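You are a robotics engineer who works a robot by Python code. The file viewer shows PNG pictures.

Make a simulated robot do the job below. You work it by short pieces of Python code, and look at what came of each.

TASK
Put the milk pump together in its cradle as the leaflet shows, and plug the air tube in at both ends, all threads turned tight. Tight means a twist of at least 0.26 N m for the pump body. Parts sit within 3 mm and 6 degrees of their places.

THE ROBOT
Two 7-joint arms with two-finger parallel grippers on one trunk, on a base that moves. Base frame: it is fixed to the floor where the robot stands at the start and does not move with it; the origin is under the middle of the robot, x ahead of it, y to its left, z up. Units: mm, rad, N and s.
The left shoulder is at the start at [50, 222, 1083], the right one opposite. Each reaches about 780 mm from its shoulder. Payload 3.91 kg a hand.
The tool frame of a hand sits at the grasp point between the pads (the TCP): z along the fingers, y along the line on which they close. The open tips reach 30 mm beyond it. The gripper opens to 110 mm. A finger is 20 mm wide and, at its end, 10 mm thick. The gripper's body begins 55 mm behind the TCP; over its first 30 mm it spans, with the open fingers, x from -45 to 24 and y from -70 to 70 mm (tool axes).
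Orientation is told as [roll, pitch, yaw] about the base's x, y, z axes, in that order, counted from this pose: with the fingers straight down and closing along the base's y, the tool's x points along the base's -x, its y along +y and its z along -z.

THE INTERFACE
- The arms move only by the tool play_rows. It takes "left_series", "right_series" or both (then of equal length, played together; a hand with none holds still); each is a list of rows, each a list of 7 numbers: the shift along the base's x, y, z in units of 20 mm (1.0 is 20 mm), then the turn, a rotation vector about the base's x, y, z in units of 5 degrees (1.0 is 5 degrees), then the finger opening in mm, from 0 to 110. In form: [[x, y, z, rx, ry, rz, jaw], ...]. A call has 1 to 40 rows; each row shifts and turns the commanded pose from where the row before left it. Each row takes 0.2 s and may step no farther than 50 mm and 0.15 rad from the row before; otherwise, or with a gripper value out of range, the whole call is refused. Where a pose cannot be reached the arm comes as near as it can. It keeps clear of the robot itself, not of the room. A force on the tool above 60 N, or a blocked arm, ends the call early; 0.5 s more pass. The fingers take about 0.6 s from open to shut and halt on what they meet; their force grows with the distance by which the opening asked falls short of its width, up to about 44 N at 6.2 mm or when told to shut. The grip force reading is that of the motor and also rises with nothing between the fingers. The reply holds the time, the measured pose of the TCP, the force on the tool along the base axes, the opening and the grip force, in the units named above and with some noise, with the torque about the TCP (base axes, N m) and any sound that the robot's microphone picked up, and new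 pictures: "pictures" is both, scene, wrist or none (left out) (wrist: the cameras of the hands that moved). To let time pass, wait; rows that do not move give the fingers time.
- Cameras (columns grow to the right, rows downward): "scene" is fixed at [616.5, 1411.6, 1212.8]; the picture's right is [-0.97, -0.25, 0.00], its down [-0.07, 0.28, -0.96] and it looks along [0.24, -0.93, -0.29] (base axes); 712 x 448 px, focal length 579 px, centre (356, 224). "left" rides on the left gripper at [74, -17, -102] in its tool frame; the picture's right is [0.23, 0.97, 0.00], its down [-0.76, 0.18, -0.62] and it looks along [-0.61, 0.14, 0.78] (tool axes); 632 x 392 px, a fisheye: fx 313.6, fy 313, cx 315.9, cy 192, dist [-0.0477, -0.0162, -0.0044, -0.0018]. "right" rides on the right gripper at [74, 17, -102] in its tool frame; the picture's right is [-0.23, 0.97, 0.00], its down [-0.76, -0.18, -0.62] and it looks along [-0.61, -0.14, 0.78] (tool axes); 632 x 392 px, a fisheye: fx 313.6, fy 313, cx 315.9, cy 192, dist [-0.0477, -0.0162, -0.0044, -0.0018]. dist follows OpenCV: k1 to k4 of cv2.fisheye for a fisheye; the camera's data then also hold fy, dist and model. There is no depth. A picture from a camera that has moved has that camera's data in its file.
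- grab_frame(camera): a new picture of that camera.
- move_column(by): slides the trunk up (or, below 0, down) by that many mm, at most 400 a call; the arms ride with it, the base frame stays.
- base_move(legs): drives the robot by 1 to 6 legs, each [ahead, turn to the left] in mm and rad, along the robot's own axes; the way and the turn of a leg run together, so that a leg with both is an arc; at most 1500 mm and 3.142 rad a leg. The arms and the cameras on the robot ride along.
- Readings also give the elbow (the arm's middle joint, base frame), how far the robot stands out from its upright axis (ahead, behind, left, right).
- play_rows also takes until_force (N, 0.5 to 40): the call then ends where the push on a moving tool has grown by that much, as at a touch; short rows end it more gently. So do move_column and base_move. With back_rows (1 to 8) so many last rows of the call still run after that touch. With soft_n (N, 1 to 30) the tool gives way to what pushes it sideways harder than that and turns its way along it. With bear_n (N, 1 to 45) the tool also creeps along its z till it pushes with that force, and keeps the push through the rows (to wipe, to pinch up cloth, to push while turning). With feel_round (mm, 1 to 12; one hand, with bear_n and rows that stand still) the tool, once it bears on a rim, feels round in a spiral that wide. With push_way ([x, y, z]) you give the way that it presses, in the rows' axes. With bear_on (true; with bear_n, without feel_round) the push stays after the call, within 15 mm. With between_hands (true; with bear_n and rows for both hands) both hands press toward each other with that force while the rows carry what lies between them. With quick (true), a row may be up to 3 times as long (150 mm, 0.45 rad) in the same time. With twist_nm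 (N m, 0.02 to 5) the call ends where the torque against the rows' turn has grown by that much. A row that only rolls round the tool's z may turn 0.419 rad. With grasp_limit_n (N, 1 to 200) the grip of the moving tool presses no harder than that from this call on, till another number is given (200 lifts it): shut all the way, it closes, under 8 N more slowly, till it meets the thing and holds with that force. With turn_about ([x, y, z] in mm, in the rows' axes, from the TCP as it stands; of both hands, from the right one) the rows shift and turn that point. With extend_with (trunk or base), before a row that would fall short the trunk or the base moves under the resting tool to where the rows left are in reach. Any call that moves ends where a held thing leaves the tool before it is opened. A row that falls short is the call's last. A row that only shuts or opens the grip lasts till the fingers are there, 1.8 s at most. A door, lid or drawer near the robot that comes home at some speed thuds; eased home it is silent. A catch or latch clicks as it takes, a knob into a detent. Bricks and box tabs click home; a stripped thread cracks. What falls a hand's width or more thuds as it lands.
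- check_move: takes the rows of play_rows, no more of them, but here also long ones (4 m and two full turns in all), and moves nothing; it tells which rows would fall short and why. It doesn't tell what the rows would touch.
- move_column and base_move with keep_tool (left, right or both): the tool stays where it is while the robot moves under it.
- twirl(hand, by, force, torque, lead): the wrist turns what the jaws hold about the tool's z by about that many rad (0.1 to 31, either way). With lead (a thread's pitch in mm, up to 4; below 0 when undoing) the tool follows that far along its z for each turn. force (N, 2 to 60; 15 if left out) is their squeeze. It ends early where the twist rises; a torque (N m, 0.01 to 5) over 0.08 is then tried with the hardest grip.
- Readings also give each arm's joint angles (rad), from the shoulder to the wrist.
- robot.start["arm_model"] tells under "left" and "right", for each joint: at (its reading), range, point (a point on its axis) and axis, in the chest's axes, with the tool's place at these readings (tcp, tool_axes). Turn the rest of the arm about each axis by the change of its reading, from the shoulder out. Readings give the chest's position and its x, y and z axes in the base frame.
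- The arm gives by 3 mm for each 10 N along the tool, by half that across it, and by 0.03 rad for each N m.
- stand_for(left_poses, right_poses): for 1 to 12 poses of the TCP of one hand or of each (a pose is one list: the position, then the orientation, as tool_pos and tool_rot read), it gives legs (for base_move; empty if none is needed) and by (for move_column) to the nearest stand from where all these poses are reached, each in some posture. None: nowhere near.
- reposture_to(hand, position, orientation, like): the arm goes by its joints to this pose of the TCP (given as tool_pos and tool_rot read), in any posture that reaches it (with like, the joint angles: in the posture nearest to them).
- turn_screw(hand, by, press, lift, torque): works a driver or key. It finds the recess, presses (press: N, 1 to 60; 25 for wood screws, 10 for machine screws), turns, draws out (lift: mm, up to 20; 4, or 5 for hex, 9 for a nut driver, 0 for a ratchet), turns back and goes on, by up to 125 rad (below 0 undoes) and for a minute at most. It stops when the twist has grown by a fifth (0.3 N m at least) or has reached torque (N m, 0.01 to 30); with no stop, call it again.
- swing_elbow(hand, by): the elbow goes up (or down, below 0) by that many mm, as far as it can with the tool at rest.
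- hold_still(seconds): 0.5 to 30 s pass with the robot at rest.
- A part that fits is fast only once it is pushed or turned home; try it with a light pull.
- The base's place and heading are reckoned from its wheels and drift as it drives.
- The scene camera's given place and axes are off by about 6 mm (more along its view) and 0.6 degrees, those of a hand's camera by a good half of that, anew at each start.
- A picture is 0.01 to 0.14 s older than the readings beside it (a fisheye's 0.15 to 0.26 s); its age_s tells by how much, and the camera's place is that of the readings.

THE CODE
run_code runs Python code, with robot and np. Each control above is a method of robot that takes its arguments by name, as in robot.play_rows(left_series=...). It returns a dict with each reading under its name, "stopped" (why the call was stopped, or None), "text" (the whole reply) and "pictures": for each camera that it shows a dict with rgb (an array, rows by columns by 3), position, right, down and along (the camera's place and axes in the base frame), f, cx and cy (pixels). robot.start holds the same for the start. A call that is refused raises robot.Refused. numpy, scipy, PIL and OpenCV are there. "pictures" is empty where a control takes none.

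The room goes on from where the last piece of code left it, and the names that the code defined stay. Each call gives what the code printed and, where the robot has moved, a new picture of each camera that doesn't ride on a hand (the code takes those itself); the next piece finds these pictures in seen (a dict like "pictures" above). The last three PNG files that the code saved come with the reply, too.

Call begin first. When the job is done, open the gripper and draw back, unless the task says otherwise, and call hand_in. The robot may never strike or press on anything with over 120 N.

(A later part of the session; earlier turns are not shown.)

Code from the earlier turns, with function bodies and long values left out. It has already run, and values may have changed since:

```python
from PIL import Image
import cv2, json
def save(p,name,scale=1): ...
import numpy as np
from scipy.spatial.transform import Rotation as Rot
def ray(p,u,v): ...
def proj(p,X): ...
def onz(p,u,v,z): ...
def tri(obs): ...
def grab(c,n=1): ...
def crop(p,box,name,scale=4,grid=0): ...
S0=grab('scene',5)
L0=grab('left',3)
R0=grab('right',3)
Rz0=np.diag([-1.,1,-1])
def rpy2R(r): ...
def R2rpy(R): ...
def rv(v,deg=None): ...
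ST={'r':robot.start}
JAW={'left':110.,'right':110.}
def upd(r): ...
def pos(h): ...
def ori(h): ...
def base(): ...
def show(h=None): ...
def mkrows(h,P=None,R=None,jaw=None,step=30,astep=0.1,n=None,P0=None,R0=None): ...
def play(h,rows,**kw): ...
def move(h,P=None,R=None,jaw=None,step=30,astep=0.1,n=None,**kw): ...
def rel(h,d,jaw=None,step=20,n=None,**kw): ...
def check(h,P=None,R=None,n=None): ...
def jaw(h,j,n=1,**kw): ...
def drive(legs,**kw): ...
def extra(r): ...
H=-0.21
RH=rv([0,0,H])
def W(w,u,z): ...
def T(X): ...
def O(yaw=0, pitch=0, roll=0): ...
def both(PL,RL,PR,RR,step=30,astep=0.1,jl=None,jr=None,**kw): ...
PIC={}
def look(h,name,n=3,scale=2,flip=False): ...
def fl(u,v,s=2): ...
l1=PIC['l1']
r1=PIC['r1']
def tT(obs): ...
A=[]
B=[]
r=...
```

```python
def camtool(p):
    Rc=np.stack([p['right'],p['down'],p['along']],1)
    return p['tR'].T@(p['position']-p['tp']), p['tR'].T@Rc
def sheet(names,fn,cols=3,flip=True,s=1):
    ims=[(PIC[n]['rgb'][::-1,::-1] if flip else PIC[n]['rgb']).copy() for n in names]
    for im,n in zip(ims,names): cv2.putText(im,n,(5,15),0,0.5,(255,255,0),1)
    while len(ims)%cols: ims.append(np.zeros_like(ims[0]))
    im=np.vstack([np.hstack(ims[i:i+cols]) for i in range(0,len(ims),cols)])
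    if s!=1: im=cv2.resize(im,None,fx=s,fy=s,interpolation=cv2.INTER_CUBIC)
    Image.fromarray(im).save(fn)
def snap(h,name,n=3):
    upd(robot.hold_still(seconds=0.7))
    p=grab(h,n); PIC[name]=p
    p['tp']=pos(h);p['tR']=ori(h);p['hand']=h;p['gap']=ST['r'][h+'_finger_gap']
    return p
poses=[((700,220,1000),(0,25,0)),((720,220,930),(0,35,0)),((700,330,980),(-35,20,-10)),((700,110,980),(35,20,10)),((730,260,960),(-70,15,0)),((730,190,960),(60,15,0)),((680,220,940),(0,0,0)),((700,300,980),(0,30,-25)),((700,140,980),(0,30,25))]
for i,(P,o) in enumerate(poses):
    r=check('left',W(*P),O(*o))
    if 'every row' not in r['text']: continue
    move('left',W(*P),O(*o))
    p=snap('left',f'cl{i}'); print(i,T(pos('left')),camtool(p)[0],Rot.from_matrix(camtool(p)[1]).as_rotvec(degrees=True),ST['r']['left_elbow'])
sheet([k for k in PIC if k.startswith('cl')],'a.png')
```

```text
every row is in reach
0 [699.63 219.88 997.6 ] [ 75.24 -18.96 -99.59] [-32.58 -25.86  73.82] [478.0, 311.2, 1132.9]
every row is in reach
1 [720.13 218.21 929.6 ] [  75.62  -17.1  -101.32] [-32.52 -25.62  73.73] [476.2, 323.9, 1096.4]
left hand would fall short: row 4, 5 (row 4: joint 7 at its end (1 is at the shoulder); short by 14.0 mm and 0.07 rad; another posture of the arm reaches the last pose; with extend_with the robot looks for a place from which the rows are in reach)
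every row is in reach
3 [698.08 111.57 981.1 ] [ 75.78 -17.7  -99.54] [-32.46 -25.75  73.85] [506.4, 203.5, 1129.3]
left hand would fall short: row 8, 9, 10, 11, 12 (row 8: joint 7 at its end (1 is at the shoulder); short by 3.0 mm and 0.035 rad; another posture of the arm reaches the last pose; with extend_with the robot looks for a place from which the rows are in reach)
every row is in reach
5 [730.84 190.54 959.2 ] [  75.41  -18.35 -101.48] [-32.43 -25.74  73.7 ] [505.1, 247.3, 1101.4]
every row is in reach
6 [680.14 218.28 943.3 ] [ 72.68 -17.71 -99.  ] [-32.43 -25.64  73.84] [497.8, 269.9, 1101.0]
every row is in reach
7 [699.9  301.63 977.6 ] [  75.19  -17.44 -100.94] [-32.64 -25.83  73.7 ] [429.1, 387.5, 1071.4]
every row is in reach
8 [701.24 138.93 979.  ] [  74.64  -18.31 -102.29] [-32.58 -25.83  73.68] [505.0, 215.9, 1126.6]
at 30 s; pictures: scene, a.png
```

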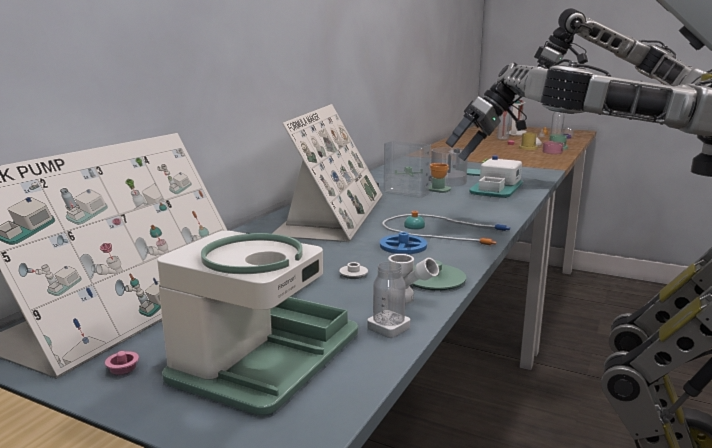

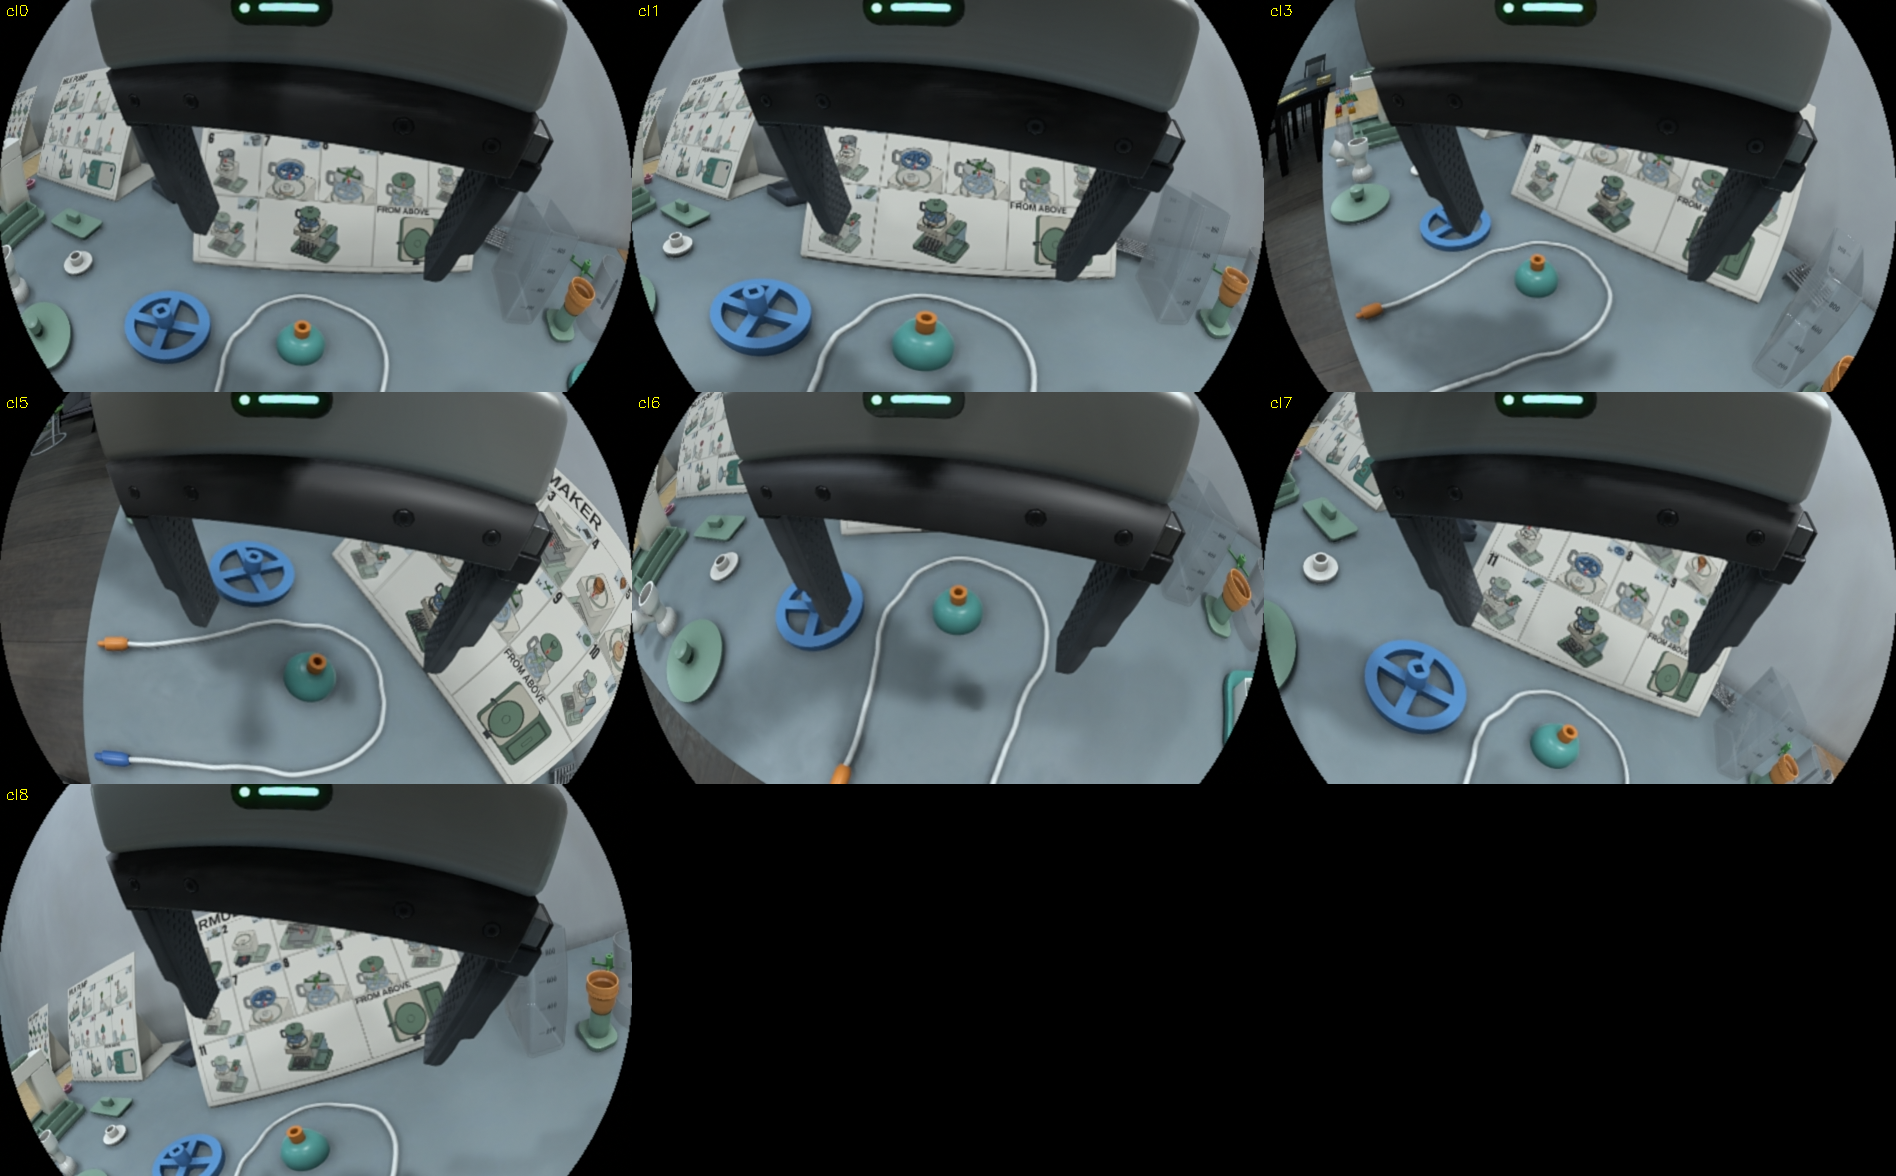

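```python
from scipy.optimize import least_squares
import itertools
def gmask(h):
    m=np.full((392,632),255,np.uint8)
    pl=np.array([(85,0),(575,0),(565,100),(555,150),(535,195),(500,225),(450,290),(415,285),(425,230),(455,170),(190,132),(222,215),(210,242),(160,205),(125,130),(100,75)])
    if h=='right': pl=np.array([(70,0),(555,0),(535,70),(505,140),(478,200),(440,240),(413,210),(440,130),(180,172),(218,250),(212,285),(160,258),(95,170),(97,105)])
    cv2.fillPoly(m,[pl.astype(np.int32)],0)
    m=m[::-1,::-1].copy()
    yy,xx=np.mgrid[:392,:632]; m[np.hypot(xx-316,yy-192)>290]=0
    return cv2.erode(m,np.ones((7,7)))
def tracks(names,thr=0.02):
    sift=cv2.SIFT_create(contrastThreshold=0.015,enable_precise_upscale=True)
    F={}
    for n in names:
        p=PIC[n];g=cv2.cvtColor(p['rgb'],cv2.COLOR_RGB2GRAY)
        k,d=sift.detectAndCompute(g,gmask(p['hand']))
        F[n]=(np.array([x.pt for x in k]),d,np.array([x.size for x in k]))
    par={}
    def find(a):
        while par.setdefault(a,a)!=a: a=par[a]
        return a
    bf=cv2.BFMatcher()
    for a,b in itertools.combinations(names,2):
        for m,m2 in bf.knnMatch(F[a][1],F[b][1],k=2):
            if m.distance>0.75*m2.distance or F[a][2][m.queryIdx]>12: continue
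            o1,d1=ray(PIC[a],*F[a][0][m.queryIdx]);o2,d2=ray(PIC[b],*F[b][0][m.trainIdx])
            nn=np.cross(o2-o1,d1);nn/=np.linalg.norm(nn)
            if abs(nn@d2)<thr: par[find((a,m.queryIdx))]=find((b,m.trainIdx))
    G={}
    for k in list(par): G.setdefault(find(k),[]).append(k)
    out=[]
    for g in G.values():
        if len(set(n for n,_ in g))!=len(g) or len(g)<3: continue
        ob=[(n,*F[n][0][i]) for n,i in g]
        X,e=tri([(PIC[n],u,v) for n,u,v in ob])
        if max(e)<8 and 700<X[2]<1200: out.append((X,ob))
    return out
namesL=['l1']+[k for k in PIC if k.startswith('cl')]
trL=tracks(namesL); print(len(trL),{n:sum(any(o[0]==n for o in ob) for _,ob in trL) for n in namesL})
def setcam(p,Rc,c):
    q=dict(p);q['position']=c;q['right'],q['down'],q['along']=Rc.T;return q
def Rcam(p):
    M=np.stack([p['right'],p['down'],p['along']],1);U,_,V=np.linalg.svd(M);return U@V
def ba(names,tr,sp=1.0,sr=0.002):
    # free camera poses w/ priors; returns poses
    N=len(names);idx={n:i for i,n in enumerate(names)}
    ob=np.array([(j,idx[n],u,v) for j,(X,o) in enumerate(tr) for n,u,v in o]);J=ob[:,0].astype(int);I=ob[:,1].astype(int)
    def cams(x):
        out=[]
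        for i,n in enumerate(names):
            p=PIC[n];R=Rcam(p);e=x[6+6*i:12+6*i]
            out.append(setcam(p,rv(e[3:]*1e-3)@R@rv(x[3:6]*1e-3),p['position']+R@x[:3]+e[:3]))
        return out
    def res(x):
        C=cams(x);X=x[6+6*N:].reshape(-1,3);r=np.zeros((len(ob),2))
        for i in range(N):
            m=I==i
            if m.any(): r[m]=proj(C[i],X[J[m]])-ob[m,2:]
        e=x[6:6+6*N].reshape(N,6)
        return np.concatenate([r.ravel()/0.3,(e[:,:3]/sp).ravel(),(e[:,3:]*1e-3/sr).ravel(),x[:3]/4,x[3:6]/8])
    x0=np.concatenate([np.zeros(6+6*N),np.concatenate([X for X,_ in tr])])
    s=least_squares(res,x0,loss='soft_l1',x_scale='jac',max_nfev=40)
    r=res(s.x)[:2*len(ob)]*0.3
    cov=np.linalg.inv(s.jac.T@s.jac)
    print('med px',np.median(abs(r)),'mount',s.x[:6],'sd',np.sqrt(np.diag(cov))[:6]);print(s.x[6:6+6*N].reshape(N,6))
    return s.x,cams(s.x)
xL,CL=ba(namesL,trL)
for n,c in zip(namesL,CL):
    print(n,camtool(c)[0],Rot.from_matrix(camtool(c)[1]).as_rotvec(degrees=True),'| given',camtool(PIC[n])[0])
```

```text
417 {'l1': 273, 'cl0': 305, 'cl1': 241, 'cl3': 130, 'cl5': 75, 'cl6': 59, 'cl7': 217, 'cl8': 320}
med px 0.09833835350985964 mount [ 0.29 -1.37 -2.03 -2.49  0.04  1.08] sd [1.15 1.33 1.95 2.12 2.3  2.69]
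[[ 0.85 -0.15 -0.57  0.41  0.78  1.25]
 [-0.07 -0.06  0.96 -0.41  0.38  0.44]
 [ 0.04 -0.33 -0.79 -0.88 -0.81  0.42]
 [ 0.06 -0.6   0.86  1.29 -1.32  2.58]
 [-0.54  0.46 -0.08  0.3   0.13 -2.4 ]
 [-0.61  0.94  0.66 -0.41  0.73 -0.44]
 [ 0.3   0.15 -0.   -0.18 -0.28 -1.77]
 [ 0.04 -0.22 -0.99  0.18  0.16 -0.18]]
l1 [  77.88  -18.42 -101.91] [-32.68 -25.89  73.81] | given [  76.07  -18.21 -102.07]
cl0 [  77.24  -19.27 -101.21] [-32.71 -25.93  73.82] | given [ 75.24 -18.96 -99.59]
cl1 [  78.32  -17.67 -101.35] [-32.69 -25.74  73.71] | given [  75.62  -17.1  -101.32]
cl3 [  77.95  -18.58 -101.1 ] [-32.77 -25.82  73.78] | given [ 75.78 -17.7  -99.54]
cl5 [  77.77  -17.89 -102.3 ] [-32.53 -25.84  73.87] | given [  75.41  -18.35 -101.48]
cl6 [  75.8   -17.15 -100.41] [-32.51 -25.71  73.9 ] | given [ 72.68 -17.71 -99.  ]
cl7 [  77.26  -17.5  -101.61] [-32.7  -25.95  73.8 ] | given [  75.19  -17.44 -100.94]
cl8 [  77.32  -19.16 -102.27] [-32.72 -25.91  73.73] | given [  74.64  -18.31 -102.29]
at 30 s; pictures: none, as the robot has not moved
```

```python
move('left',W(660,100,950),O(0,0))
for g in [110,70,30,10]:
    jaw('left',g,4); p=snap('left',f'fl{g}'); print(p['gap'])
jaw('left',110,3)
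Rc_L=Rot.from_rotvec([-32.66,-25.85,73.80],degrees=True).as_matrix(); tc_L=np.array([77.2,-18.1,-101.5])
def toolcam(p,Rc,tc): return setcam(p,Rc,tc)
def overlay(p,polys,box,scale,col=(255,0,0),im=None):
    x0,y0,x1,y1=box
    if im is None: im=cv2.resize(p['rgb'][y0:y1,x0:x1],None,fx=scale,fy=scale,interpolation=cv2.INTER_CUBIC)
    for P in polys:
        uv=np.atleast_2d(proj(p,P)); uv=((uv-[x0,y0]+.5)*scale-.5)
        if len(uv)==1: cv2.drawMarker(im,tuple(map(int,uv[0].round())),col,cv2.MARKER_CROSS,8,1)
        else: cv2.polylines(im,[(uv*16).round().astype(np.int32)],False,col,1,cv2.LINE_AA,4)
    return im
def seg(pts,n=8):
    pts=np.array(pts,float);return np.concatenate([np.linspace(a,b,n) for a,b in zip(pts[:-1],pts[1:])])
def fingers(g):
    out=[]
    for s in (1,-1):
        y=s*g/2
        out.append(seg([(10,y,-30),(10,y,30),(-10,y,30),(-10,y,-30)]))
        out.append(seg([(10,y,30),(10,y+s*10,30),(10,y+s*10,0)]))
    return out
ims=[]
for g in [110,70,30,10]:
    p=toolcam(PIC[f'fl{g}'],Rc_L,tc_L); p['rgb']=(255*(p['rgb']/255.)**0.6).astype(np.uint8)
    ims.append(overlay(p,fingers(p['gap']),(150,95,490,275),3))
Image.fromarray(np.vstack([np.hstack(ims[:2]),np.hstack(ims[2:])])).save('a.png')
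```

```text
110.2
69.9
30.1
10.1
at 41 s; pictures: scene
```

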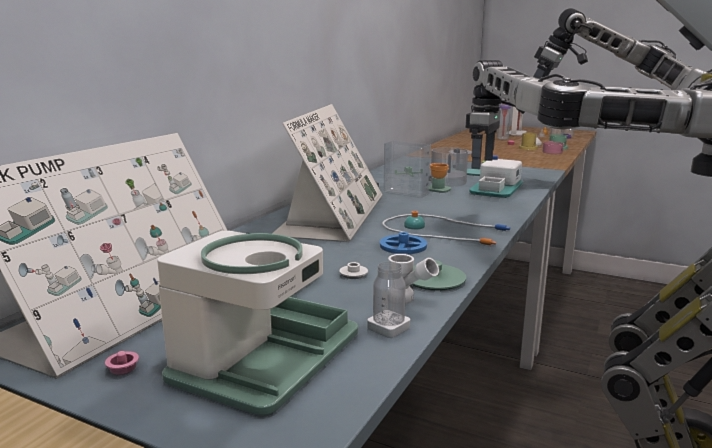

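View /workdir/runs/start0/a.png

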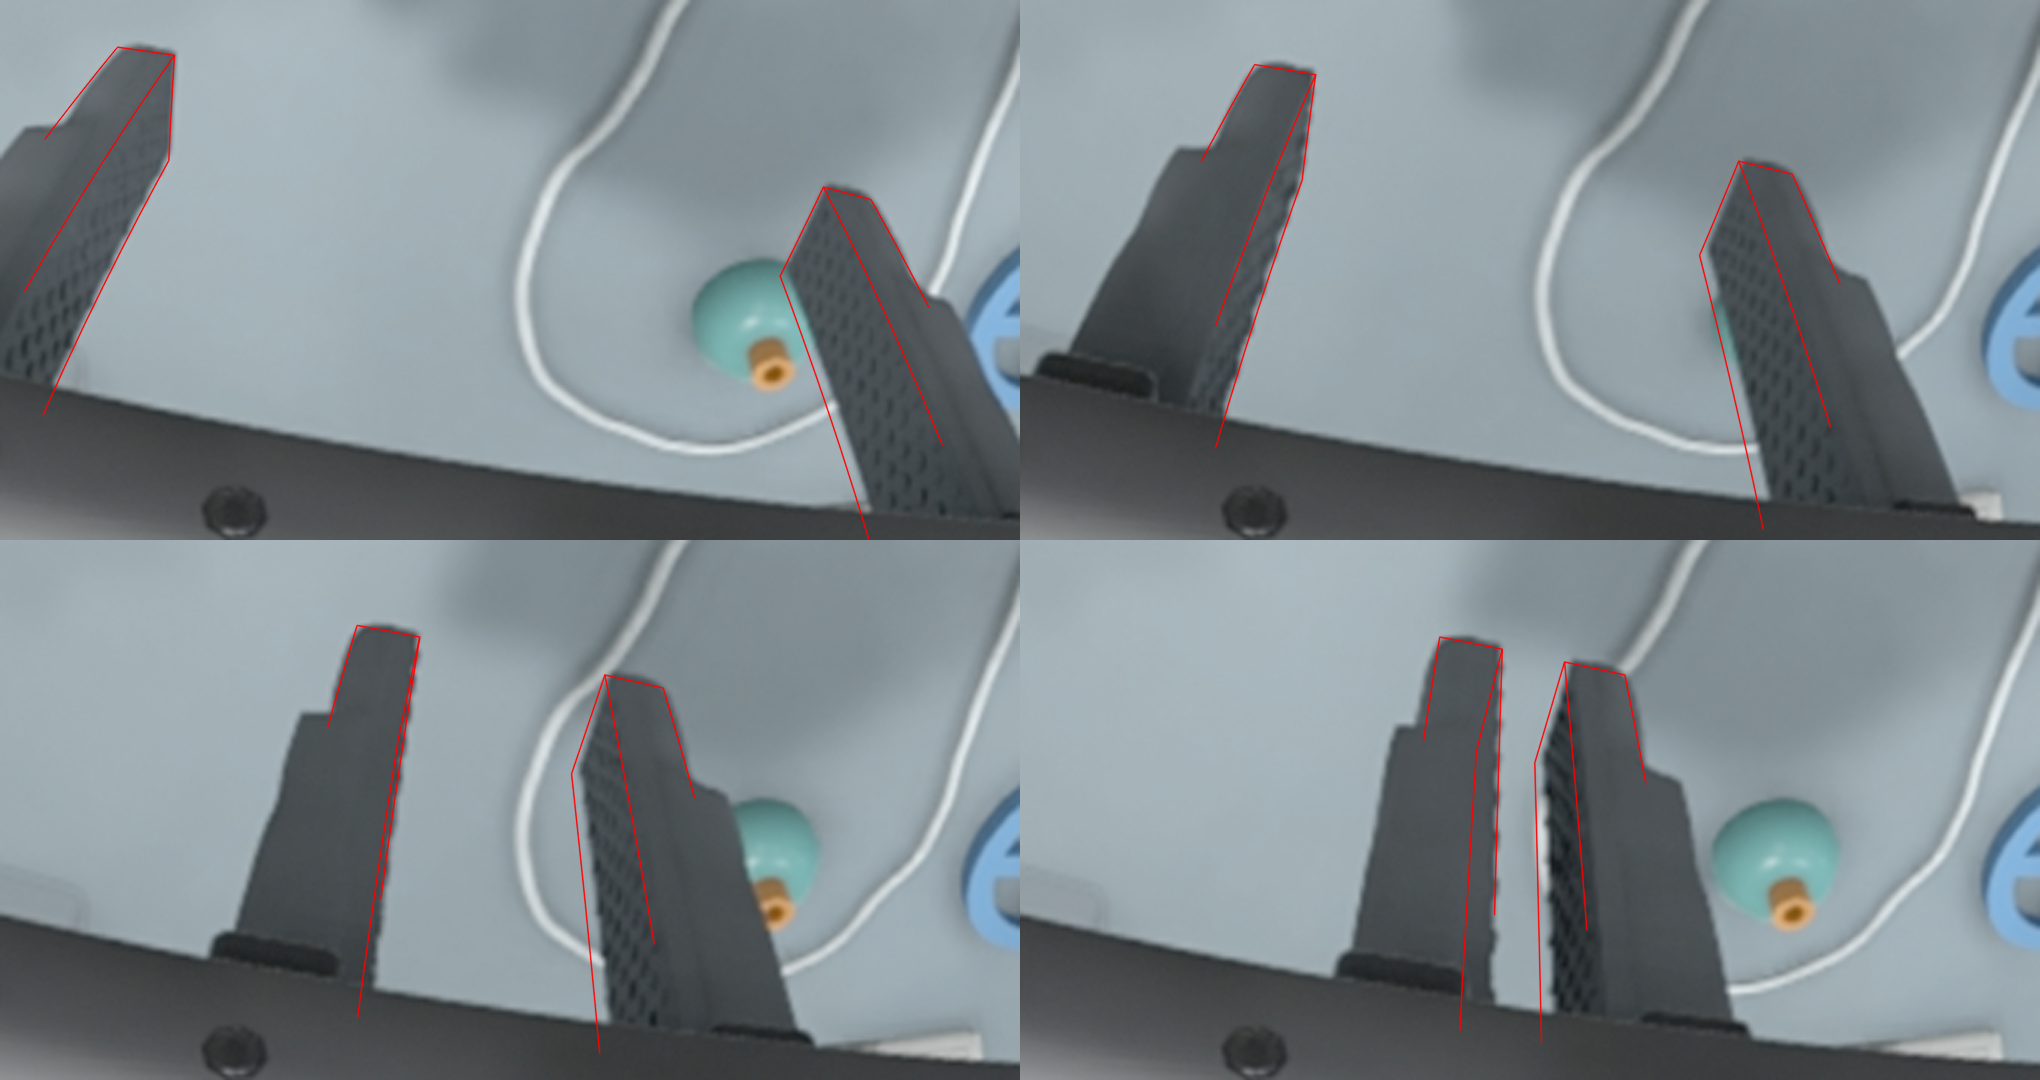

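```python
move('left',W(520,400,1060),O(0,10))
poses=[((660,-100,1060),(30,25,10)),((660,80,1000),(10,25,0)),((690,150,950),(0,30,0)),((690,100,970),(50,15,0)),((690,200,980),(-20,20,-5)),((660,150,950),(0,0,0)),((660,80,980),(0,30,25)),((700,160,960),(80,10,0)),((690,200,980),(0,30,-20))]
for i,(P,o) in enumerate(poses):
    r=check('right',W(*P),O(*o))
    if 'every row' not in r['text']: continue
    move('right',W(*P),O(*o))
    p=snap('right',f'cr{i}'); print(i,T(pos('right')),camtool(p)[0],Rot.from_matrix(camtool(p)[1]).as_rotvec(degrees=True),ST['r']['right_elbow'])
move('right',W(640,60,980),O(10,0))
for g in [110,30]:
    jaw('right',g,5); p=snap('right',f'fr{g}'); print(p['gap'])
jaw('right',110,3)
namesR=[k for k in PIC if k.startswith('cr')]
sheet(namesR,'b.png')
```

```text
every row is in reach
0 [ 661.77  -99.43 1059.1 ] [  74.56   19.04 -102.57] [-27.41 -34.59  98.77] [334.8, -441.3, 1176.7]
every row is in reach
1 [ 656.98   82.26 1000.3 ] [  74.51   17.19 -100.65] [-27.35 -34.69  98.83] [405.8, -270.4, 1170.7]
every row is in reach
2 [689.45 147.26 951.2 ] [  74.38   17.2  -101.82] [-27.45 -34.57  98.66] [409.7, -182.4, 1122.0]
right hand would fall short: row 7 (row 7: joint 7 at its end (1 is at the shoulder); short by 5.0 mm and 0.087 rad; another posture of the arm reaches the last pose; with extend_with the robot looks for a place from which the rows are in reach)
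right hand would fall short: row 1, 2, 3 (row 1: joint 2 at its end (1 is at the shoulder); short by 16.0 mm and 0.087 rad; no clear posture reaches the last pose from here; with extend_with the robot looks for a place from which the rows are in reach)
right hand would fall short: row 2, 3, 4 (row 2: joint 2 at its end (1 is at the shoulder); short by 6.0 mm and 0.122 rad; no clear posture reaches the last pose from here; it does with the base 100.0 mm ahead and 0.0 to the left; it does with the tool turned by [0.279, -0.436, 0.0] rad about the base axes; with extend_with the robot looks for a place from which the rows are in reach)
every row is in reach
6 [660.4   80.64 978.9 ] [  73.57   16.5  -101.29] [-27.27 -34.6   98.79] [400.4, -350.7, 1140.2]
right hand would fall short: row 7, 8, 9, 10, 11 (row 7: joint 7 at its end (1 is at the shoulder); short by 4.0 mm and 0.052 rad; no clear posture reaches the last pose from here; it does with the base 200.0 mm ahead and 0.0 to the left; it does with the tool turned by [0.192, -0.489, 0.052] rad about the base axes; with extend_with the robot looks for a place from which the rows are in reach)
right hand would fall short: row 4, 5, 6 (row 4: joint 2 at its end (1 is at the shoulder); short by 8.0 mm and 0.052 rad; no clear posture reaches the last pose from here; with extend_with the robot looks for a place from which the rows are in reach)
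110.1
29.7
at 61 s; pictures: scene, b.png
```

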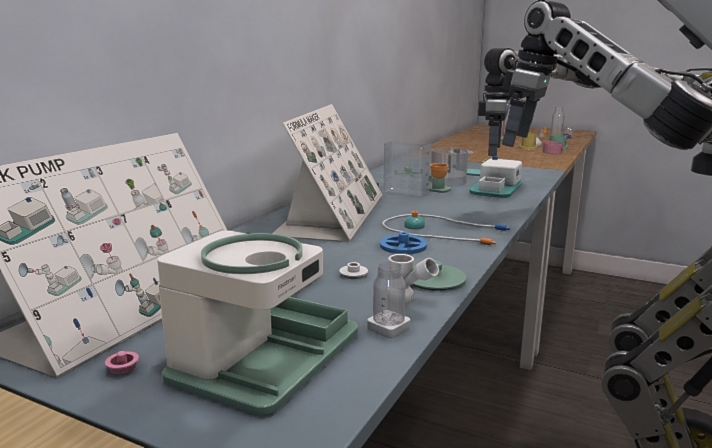

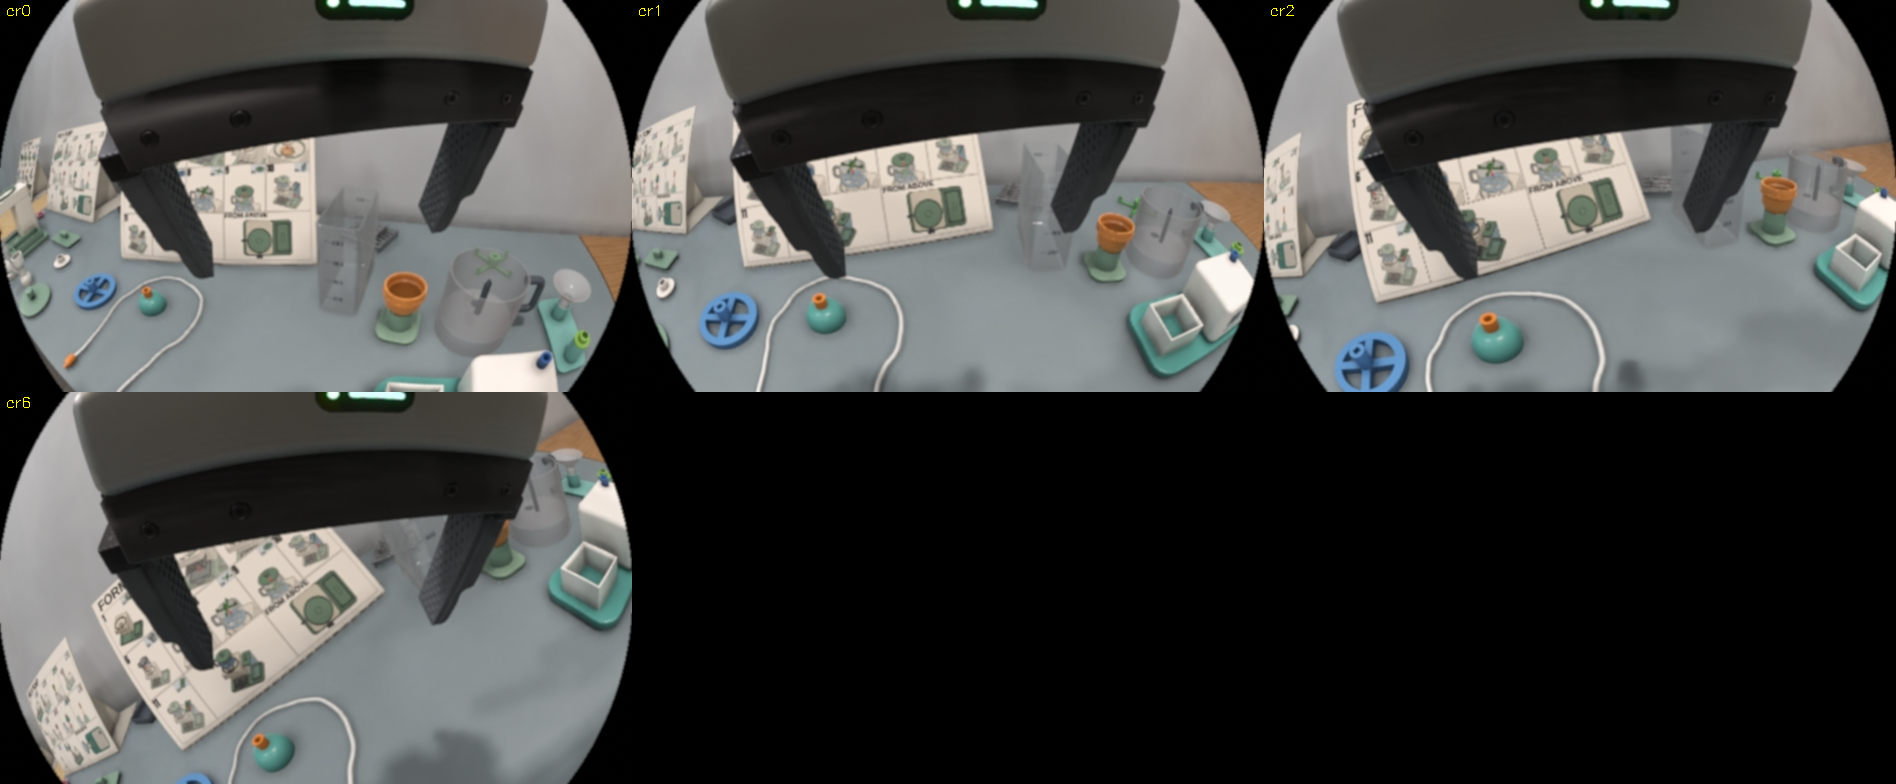

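```python
trR=tracks(namesR); print(len(trR),{n:sum(any(o[0]==n for o in ob) for _,ob in trR) for n in namesR})
xR,CR=ba(namesR,trR)
tt=[];rr=[]
for n,c in zip(namesR,CR):
    tt.append(camtool(c)[0]);rr.append(Rot.from_matrix(camtool(c)[1]).as_rotvec(degrees=True))
    print(n,tt[-1],rr[-1],'| given',camtool(PIC[n])[0])
tc_R=np.mean(tt,0);Rc_R=Rot.from_rotvec(np.mean(rr,0),degrees=True).as_matrix();print(tc_R,np.mean(rr,0))
ims=[]
for g in [110,30]:
    p=toolcam(PIC[f'fr{g}'],Rc_R,tc_R); p['rgb']=(255*(p['rgb']/255.)**0.6).astype(np.uint8)
    ims.append(overlay(p,fingers(p['gap']),(150,95,490,275),3))
Image.fromarray(np.vstack(ims)).save('a.png')
```

```text
134 {'cr0': 87, 'cr1': 121, 'cr2': 107, 'cr6': 125}
med px 0.08046572111433647 mount [ 2.85 -1.38  0.23  2.79 11.76 -3.41] sd [2.19 2.14 3.85 3.47 4.1  6.15]
[[-0.32  0.02 -0.22  0.13  0.15 -0.02]
 [ 0.12  0.11  0.36 -0.81  0.42  0.6 ]
 [ 0.38 -0.33 -0.27  1.19 -0.38 -0.05]
 [-0.17  0.18  0.13 -0.46 -0.07 -0.09]]
cr0 [  75.19   22.14 -101.48] [-27.78 -33.99  98.41] | given [  74.56   19.04 -102.57]
cr1 [ 74.51  20.27 -99.89] [-27.7  -34.08  98.4 ] | given [  74.51   17.19 -100.65]
cr2 [  74.39   19.94 -100.33] [-27.87 -33.94  98.35] | given [  74.38   17.2  -101.82]
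cr6 [  73.98   19.66 -100.4 ] [-27.64 -34.02  98.4 ] | given [  73.57   16.5  -101.29]
[  74.52   20.5  -100.53] [-27.75 -34.01  98.39]
at 61 s; pictures: a.png
```

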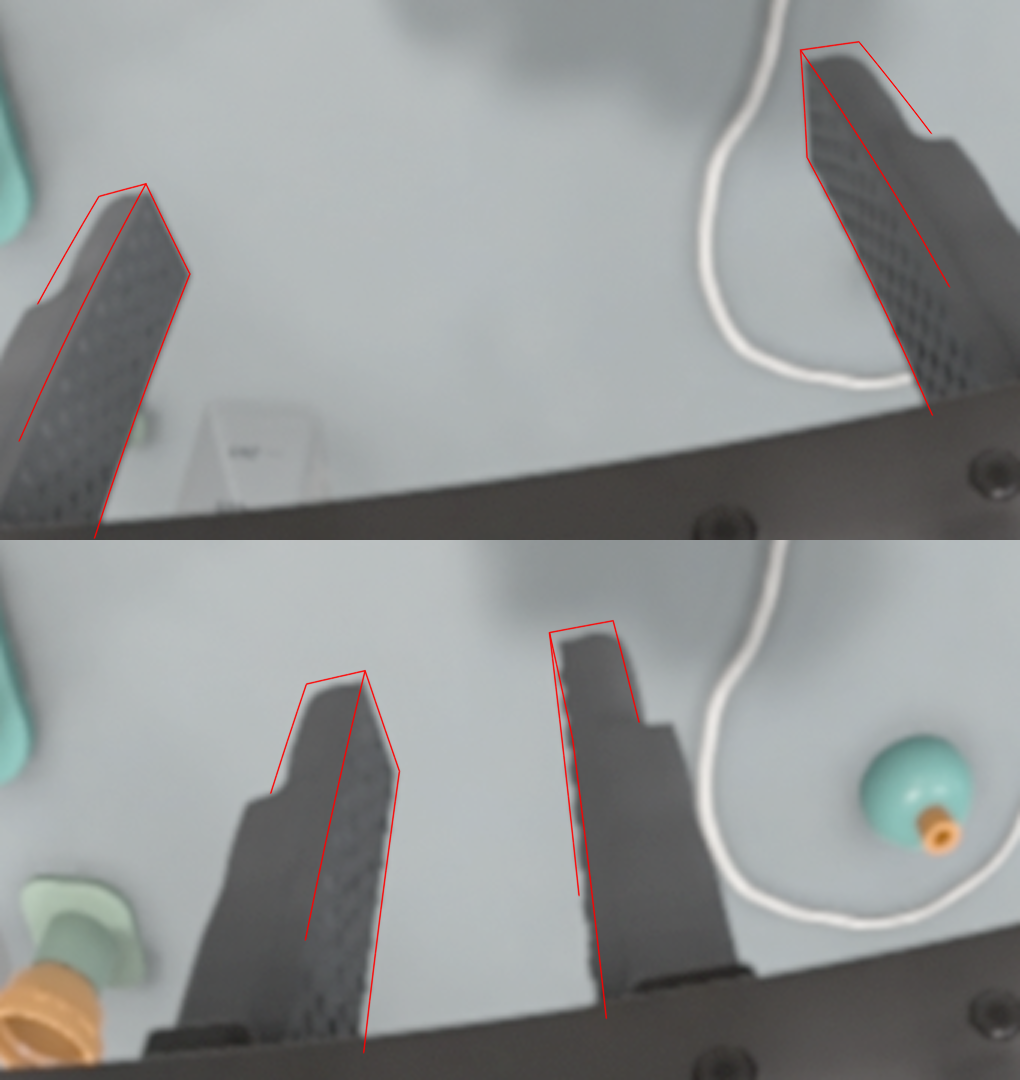

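```python
from scipy.ndimage import map_coordinates, gaussian_filter
# subpixel silhouette points of finger edges: tip edge (x=10,z=30), outer edge (x=+-10,y=g/2+10), found along normals
def edgepts(p,P,inward,rng=7):
    g=gaussian_filter(p['rgb'].astype(float).mean(2),0.5)
    uv=proj(p,P);t=np.gradient(uv,axis=0);t/=np.linalg.norm(t,axis=1)[:,None];nn=np.stack([-t[:,1],t[:,0]],1)
    s=np.sign(((proj(p,P+inward)-uv)*nn).sum(1));nn*=-s[:,None]
    out=[];ss=np.arange(-rng,rng+.01,.1)
    for a,n_ in zip(uv,nn):
        v=map_coordinates(g,[a[1]+ss*n_[1],a[0]+ss*n_[0]],order=3);d=np.gradient(v);k=np.argmax(d);out.append((a+ss[k]*n_,n_,ss[k]))
    return out
def fedges(g):
    E=[]
    for s in (1,-1):
        E.append((np.linspace((10,s*(g/2+3),30),(10,s*(g/2+7),30),4),np.array([0,0,-1.])))
        E.append((np.linspace((10,s*(g/2+10),24),(10,s*(g/2+10),10),4),np.array([0,-s,0.])))
        if g>60: E.append((np.linspace((-10,s*(g/2),24),(-10,s*(g/2),0),4),np.array([0,s,0.])))
    return E
FE={}
for h,pre,Rc,tc in [('left','fl',Rc_L,tc_L),('right','fr',Rc_R,tc_R)]:
    FE[h]=[]
    for g in [110,30]:
        p=toolcam(PIC[f'{pre}{g}'],Rc,tc)
        for P,iw in fedges(p['gap']):
            e=edgepts(p,P,iw); print(h,g,P[0],np.array([x[2] for x in e])); FE[h].append((P,np.array([x[0] for x in e]),np.array([x[1] for x in e]),iw))
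```

```text
left 110 [10.  58.1 30. ] [1.6 2.  1.9 2.1]
left 110 [10.  65.1 24. ] [ 0.9  0.9  0.8 -0. ]
left 110 [-10.   55.1  24. ] [-2.7 -3.  -3.1 -3. ]
left 110 [ 10.  -58.1  30. ] [1.6 2.  1.9 1.6]
left 110 [ 10.  -65.1  24. ] [-0.6 -0.6 -0.7 -1.4]
left 110 [-10.  -55.1  24. ] [-0.9 -0.7 -0.6 -0.5]
left 30 [10.   18.05 30.  ] [1.6 2.1 2.3 2. ]
left 30 [10.   25.05 24.  ] [1.7 1.6 1.8 1.3]
left 30 [ 10.   -18.05  30.  ] [1.6 2.3 1.9 1.5]
left 30 [ 10.   -25.05  24.  ] [0.7 1.3 1.4 1.5]
right 110 [10.   58.05 30.  ] [-3.7 -3.4 -3.4 -3.7]
right 110 [10.   65.05 24.  ] [-3.2 -2.9 -3.1 -3.3]
right 110 [-10.    55.05  24.  ] [-0.  -0.   0.3  0.4]
right 110 [ 10.   -58.05  30.  ] [-2.2 -1.8 -1.9 -2.3]
right 110 [ 10.   -65.05  24.  ] [-3.3 -3.2 -3.3 -4. ]
right 110 [-10.   -55.05  24.  ] [0.5 0.4 0.4 0.5]
right 30 [10.   17.85 30.  ] [-3.5 -3.4 -3.  -3. ]
right 30 [10.   24.85 24.  ] [0.1 1.9 2.4 2.5]
right 30 [ 10.   -17.85  30.  ] [-3.  -2.6 -2.6 -2.9]
right 30 [ 10.   -24.85  24.  ] [-2.2 -2.  -2.1 -2.2]
at 61 s; pictures: none, as the robot has not moved
```

```python
def edgepts(p,P,inward,rng=7):
    g=gaussian_filter((p['rgb'].astype(float).mean(2)/255)**2.2,0.5)
    uv=proj(p,P);t=np.gradient(uv,axis=0);t/=np.linalg.norm(t,axis=1)[:,None];nn=np.stack([-t[:,1],t[:,0]],1)
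    s=np.sign(((proj(p,P+inward)-uv)*nn).sum(1));nn*=-s[:,None]
    out=[];ss=np.arange(-rng,rng+.01,.1)
    for a,n_ in zip(uv,nn):
        v=map_coordinates(g,[a[1]+ss*n_[1],a[0]+ss*n_[0]],order=3);d=np.gradient(v);k=np.argmax(d);out.append((a+ss[k]*n_,n_,ss[k]))
    return out
for h,pre,Rc,tc in [('left','fl',Rc_L,tc_L),('right','fr',Rc_R,tc_R)]:
    FE[h]=[]
    for g in [110,30]:
        p=toolcam(PIC[f'{pre}{g}'],Rc,tc)
        for k,(P,iw) in enumerate(fedges(p['gap'])):
            typ=k%3 if g==110 else k%2
            if g==30 and typ==1 and P[0,1]*tc[1]>0: continue
            e=edgepts(p,P,iw); FE[h].append((P,np.array([x[0] for x in e]),np.array([x[1] for x in e]),iw,typ)); print(h,g,typ,np.mean([x[2] for x in e]).round(2),end='; ')
names=namesL+namesR+['r1','fl110','fr110']
tr=tracks(names);print(len(tr))
rng_=np.random.default_rng(0)
tr=sorted(tr,key=lambda t:-len(t[1])-3*len(set(PIC[o[0]]['hand'] for o in t[1]))-5*any(o[0] in('cl5','cl6','r1','fl110','fr110') for o in t[1]))[:260]
N=len(names);idx={n:i for i,n in enumerate(names)}
ob=np.array([(j,idx[n],u,v) for j,(X,o) in enumerate(tr) for n,u,v in o]);J=ob[:,0].astype(int);I=ob[:,1].astype(int)
NOM={}
for h in ['left','right']:
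    L=[camtool(PIC[n]) for n in names if PIC[n]['hand']==h]
    NOM[h]=(Rot.from_matrix([l[1] for l in L]).mean().as_matrix(),np.array([74,-17 if h=='left' else 17,-102.]))
    print(h,np.mean([l[0] for l in L],0))
def mounts(x): return {h:(NOM[h][0]@rv(x[6*k+3:6*k+6]*1e-3),NOM[h][1]+x[6*k:6*k+3]) for k,h in enumerate(['left','right'])}
def res(x,ret=False):
    M=mounts(x);E=x[16:16+6*N].reshape(N,6);X=x[16+6*N:].reshape(-1,3);r=np.zeros((len(ob),2));rr=[];dbg=[]
    for i,n in enumerate(names):
        p=PIC[n];h=p['hand'];Rt=rv(E[i,3:]*1e-3)@p['tR'];t=p['tp']+E[i,:3]
        c=setcam(p,Rt@M[h][0],t+Rt@M[h][1]);m=I==i
        if m.any(): r[m]=proj(c,X[J[m]])-ob[m,2:]
        dp=t+Rt@NOM[h][1]-p['position'];dr=Rot.from_matrix(Rt@NOM[h][0]@Rcam(p).T).as_rotvec()*1e3
        rr+=[E[i,:3]/0.8,E[i,3:]/1.5,dp/0.8,dr/1.5];dbg.append(np.r_[E[i],dp,dr])
    for h in M:
        c=setcam(PIC['fl110'],*M[h])
        for P,uv,nn,iw,typ in FE[h]: rr.append((((proj(c,P-iw*x[12+typ])-uv)*nn).sum(1)+(x[15] if h=='right' else 0))/0.6)
    if ret: return r,np.array(dbg)
    return np.concatenate([r.ravel()/0.25]+rr+[x[:3]/3,x[3:6]/6,x[6:9]/3,x[9:12]/6,x[12:15]/0.7,[x[15]/0.5]])
x0=np.concatenate([np.zeros(16+6*N),np.concatenate([X for X,_ in tr])])
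s=least_squares(res,x0,loss='soft_l1',x_scale='jac',max_nfev=25)
print(s.x[:16]);print(np.sqrt(np.diag(np.linalg.inv(s.jac.T@s.jac)))[:16]);r,dbg=res(s.x,True);print(np.median(abs(r)));print(dbg)
MNT=mounts(s.x);print({h:MNT[h][1] for h in MNT})
```

```text
left 110 0 2.17; left 110 1 1.0; left 110 2 -2.65; left 110 0 2.1; left 110 1 -0.55; left 110 2 -0.35; left 30 0 2.3; left 30 1 1.75; left 30 0 2.17; right 110 0 -3.05; right 110 1 -2.68; right 110 2 0.67; right 110 0 -1.65; right 110 1 -3.18; right 110 2 0.92; right 30 0 -2.78; right 30 0 -2.25; right 30 1 -1.65; 515
left [  74.78  -18.02 -100.8 ]
right [  74.28   17.39 -101.3 ]
[ 0.39 -1.18 -0.2   0.07 -0.96  2.57  0.38  4.3   1.17  1.79  2.89 -7.73 -3.23 -1.55  0.69  0.28]
[0.59 0.24 0.87 1.28 1.25 0.95 0.6  0.29 0.9  1.38 1.23 1.01 1.3  0.48 0.37 0.3 ]
0.12978307227226793
[[-0.85 -0.49  0.26 -0.27 -1.24 -1.06  1.2   0.43  0.94  0.19  0.05  0.48]
 [ 0.41 -1.93 -0.87  0.03 -1.65 -0.29  0.82 -0.01  1.66 -0.37 -0.09  0.76]
 [ 0.36  0.01 -1.81  0.83  3.25  2.19  1.4  -0.39  0.07  0.32  1.4   0.38]
 [-0.75 -2.89 -0.63  1.48  0.28  0.67 -0.32 -1.99  2.23  1.57 -0.96  2.02]
 [-0.59 -4.07  0.87  0.3   0.54 -1.3  -0.8  -2.04  1.28  2.34  0.53 -1.94]
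 [ 1.   -0.05 -0.98  1.31  2.64 -0.94  0.1   0.85  2.2   0.38 -0.18 -0.41]
 [ 1.2  -0.71 -0.9  -0.01 -0.43  1.72  1.84  0.    0.23  0.23  0.83 -0.17]
 [-0.19 -1.54  0.49 -0.3   1.16 -1.81  0.76 -0.32  1.24  0.85  2.61 -2.09]
 [-2.63  0.06  0.51  0.69  0.95 -0.63 -1.33 -1.7   0.48  0.45  1.09 -0.43]
 [ 0.45 -0.72 -0.83 -0.46  1.83 -1.05  0.49 -0.65  0.81 -0.2   2.34  1.1 ]
 [ 1.19  0.58 -1.34 -1.97  0.77  0.41  1.4   0.39 -0.99 -1.06  1.21 -1.07]
 [ 0.41 -1.41 -0.95 -1.67 -0.43 -0.53 -0.25 -0.83 -0.46 -1.51 -2.37  0.11]
 [-0.81 -0.55 -0.56  0.53 -0.15  0.76 -1.26  0.24  1.78  0.44  0.98  0.29]
 [ 0.59 -1.66  0.82 -1.8  -1.64 -0.78 -0.84  0.25  1.78 -1.7  -0.35 -0.4 ]
 [-0.83  0.33  0.9  -0.29  0.88 -0.24 -0.61 -0.84  1.13 -1.99  0.1  -1.33]]
{'left': array([  74.39,  -18.18, -102.2 ]), 'right': array([  74.38,   21.3 , -100.83])}
at 61 s; pictures: none, as the robot has not moved
```

```python
MNT={'left':(Rc_L,tc_L),'right':(MNT['right'][0],np.array([75.,20.8,-101.5]))}
move('right',W(620,-100,1000),O(0,0))
for i,(P,o) in enumerate([((690,-190,930),(0,10,0)),((720,-400,930),(0,15,0)),((760,-470,940),(25,25,0))]):
    r=check('right',W(*P),O(*o))
    if 'every row' not in r['text']: continue
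    move('right',W(*P),O(*o))
    p=snap('right',f'k{i}'); 
sheet(['k0','k1','k2'],'a.png',cols=1,s=1.6)
show('right')
```

```text
every row is in reach
every row is in reach
right hand would fall short: row 1, 2, 3, 4 (row 1: joint 7 at its end (1 is at the shoulder); short by 13.0 mm and 0.07 rad; another posture of the arm reaches the last pose; with extend_with the robot looks for a place from which the rows are in reach)
Traceback (most recent call last):
  File "code15", line 9, in <module>
    sheet(['k0','k1','k2'],'a.png',cols=1,s=1.6)
    ~~~~~^^^^^^^^^^^^^^^^^^^^^^^^^^^^^^^^^^^^^^^
  File "code8", line 6, in sheet
    ims=[(PIC[n]['rgb'][::-1,::-1] if flip else PIC[n]['rgb']).copy() for n in names]
          ~~~^^^
KeyError: 'k2'
at 68 s; pictures: scene
```

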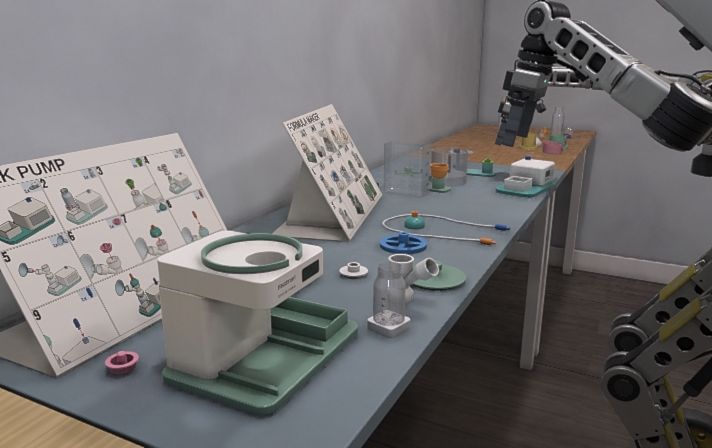

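```python
show()
print(T(pos('right')),T(ST['r']['right_elbow']))
S1=grab('scene',3)
crop(S0,(420,90,620,230),'a.png',4,20);crop(S1,(420,90,620,230),'b.png',4,20)
a=np.vstack([np.array(Image.open('a.png')),np.array(Image.open('b.png'))]);Image.fromarray(a).save('a.png')
sheet(['k0','k1'],'b.png',cols=1,s=1.6)
for k in ['k0','k1']: print(T(PIC[k]['tp']),T(PIC[k]['position']))
```

```text
left pos [591.1, 280.9, 1063.1] rot [-0.004, -0.18, -0.218] F [-0.3, -0.8, 0.3] T [0.0, -0.01, -0.04] gap 110.1 gf 0.1 q [1.724, 1.321, -1.178, 1.789, -1.489, 1.93, -2.669] elb [359.1, 439.7, 1102.4]
right pos [620.1, -540.8, 929.2] rot [0.003, -0.264, -0.212] F [0.2, 1.0, -0.5] T [-0.02, 0.01, -0.01] gap 110.1 gf 0.1 q [1.691, 0.85, -1.686, 1.035, -1.538, 1.328, -2.951] elb [281.0, -502.6, 1107.8]
  stopped: None | base [117.5, -22.9, -0.212] chest z 1082.7 out [625.0, 293.0, 569.0, 494.0] t 68.4
[ 719.21 -399.65  929.2 ] [ 379.6  -432.98 1107.8 ]
[ 690.3  -189.67  932.3 ] [ 600.18 -172.68 1019.8 ]
[ 719.21 -399.65  929.2 ] [ 620.14 -383.86 1008.7 ]
at 68 s; pictures: a.png, b.png
```

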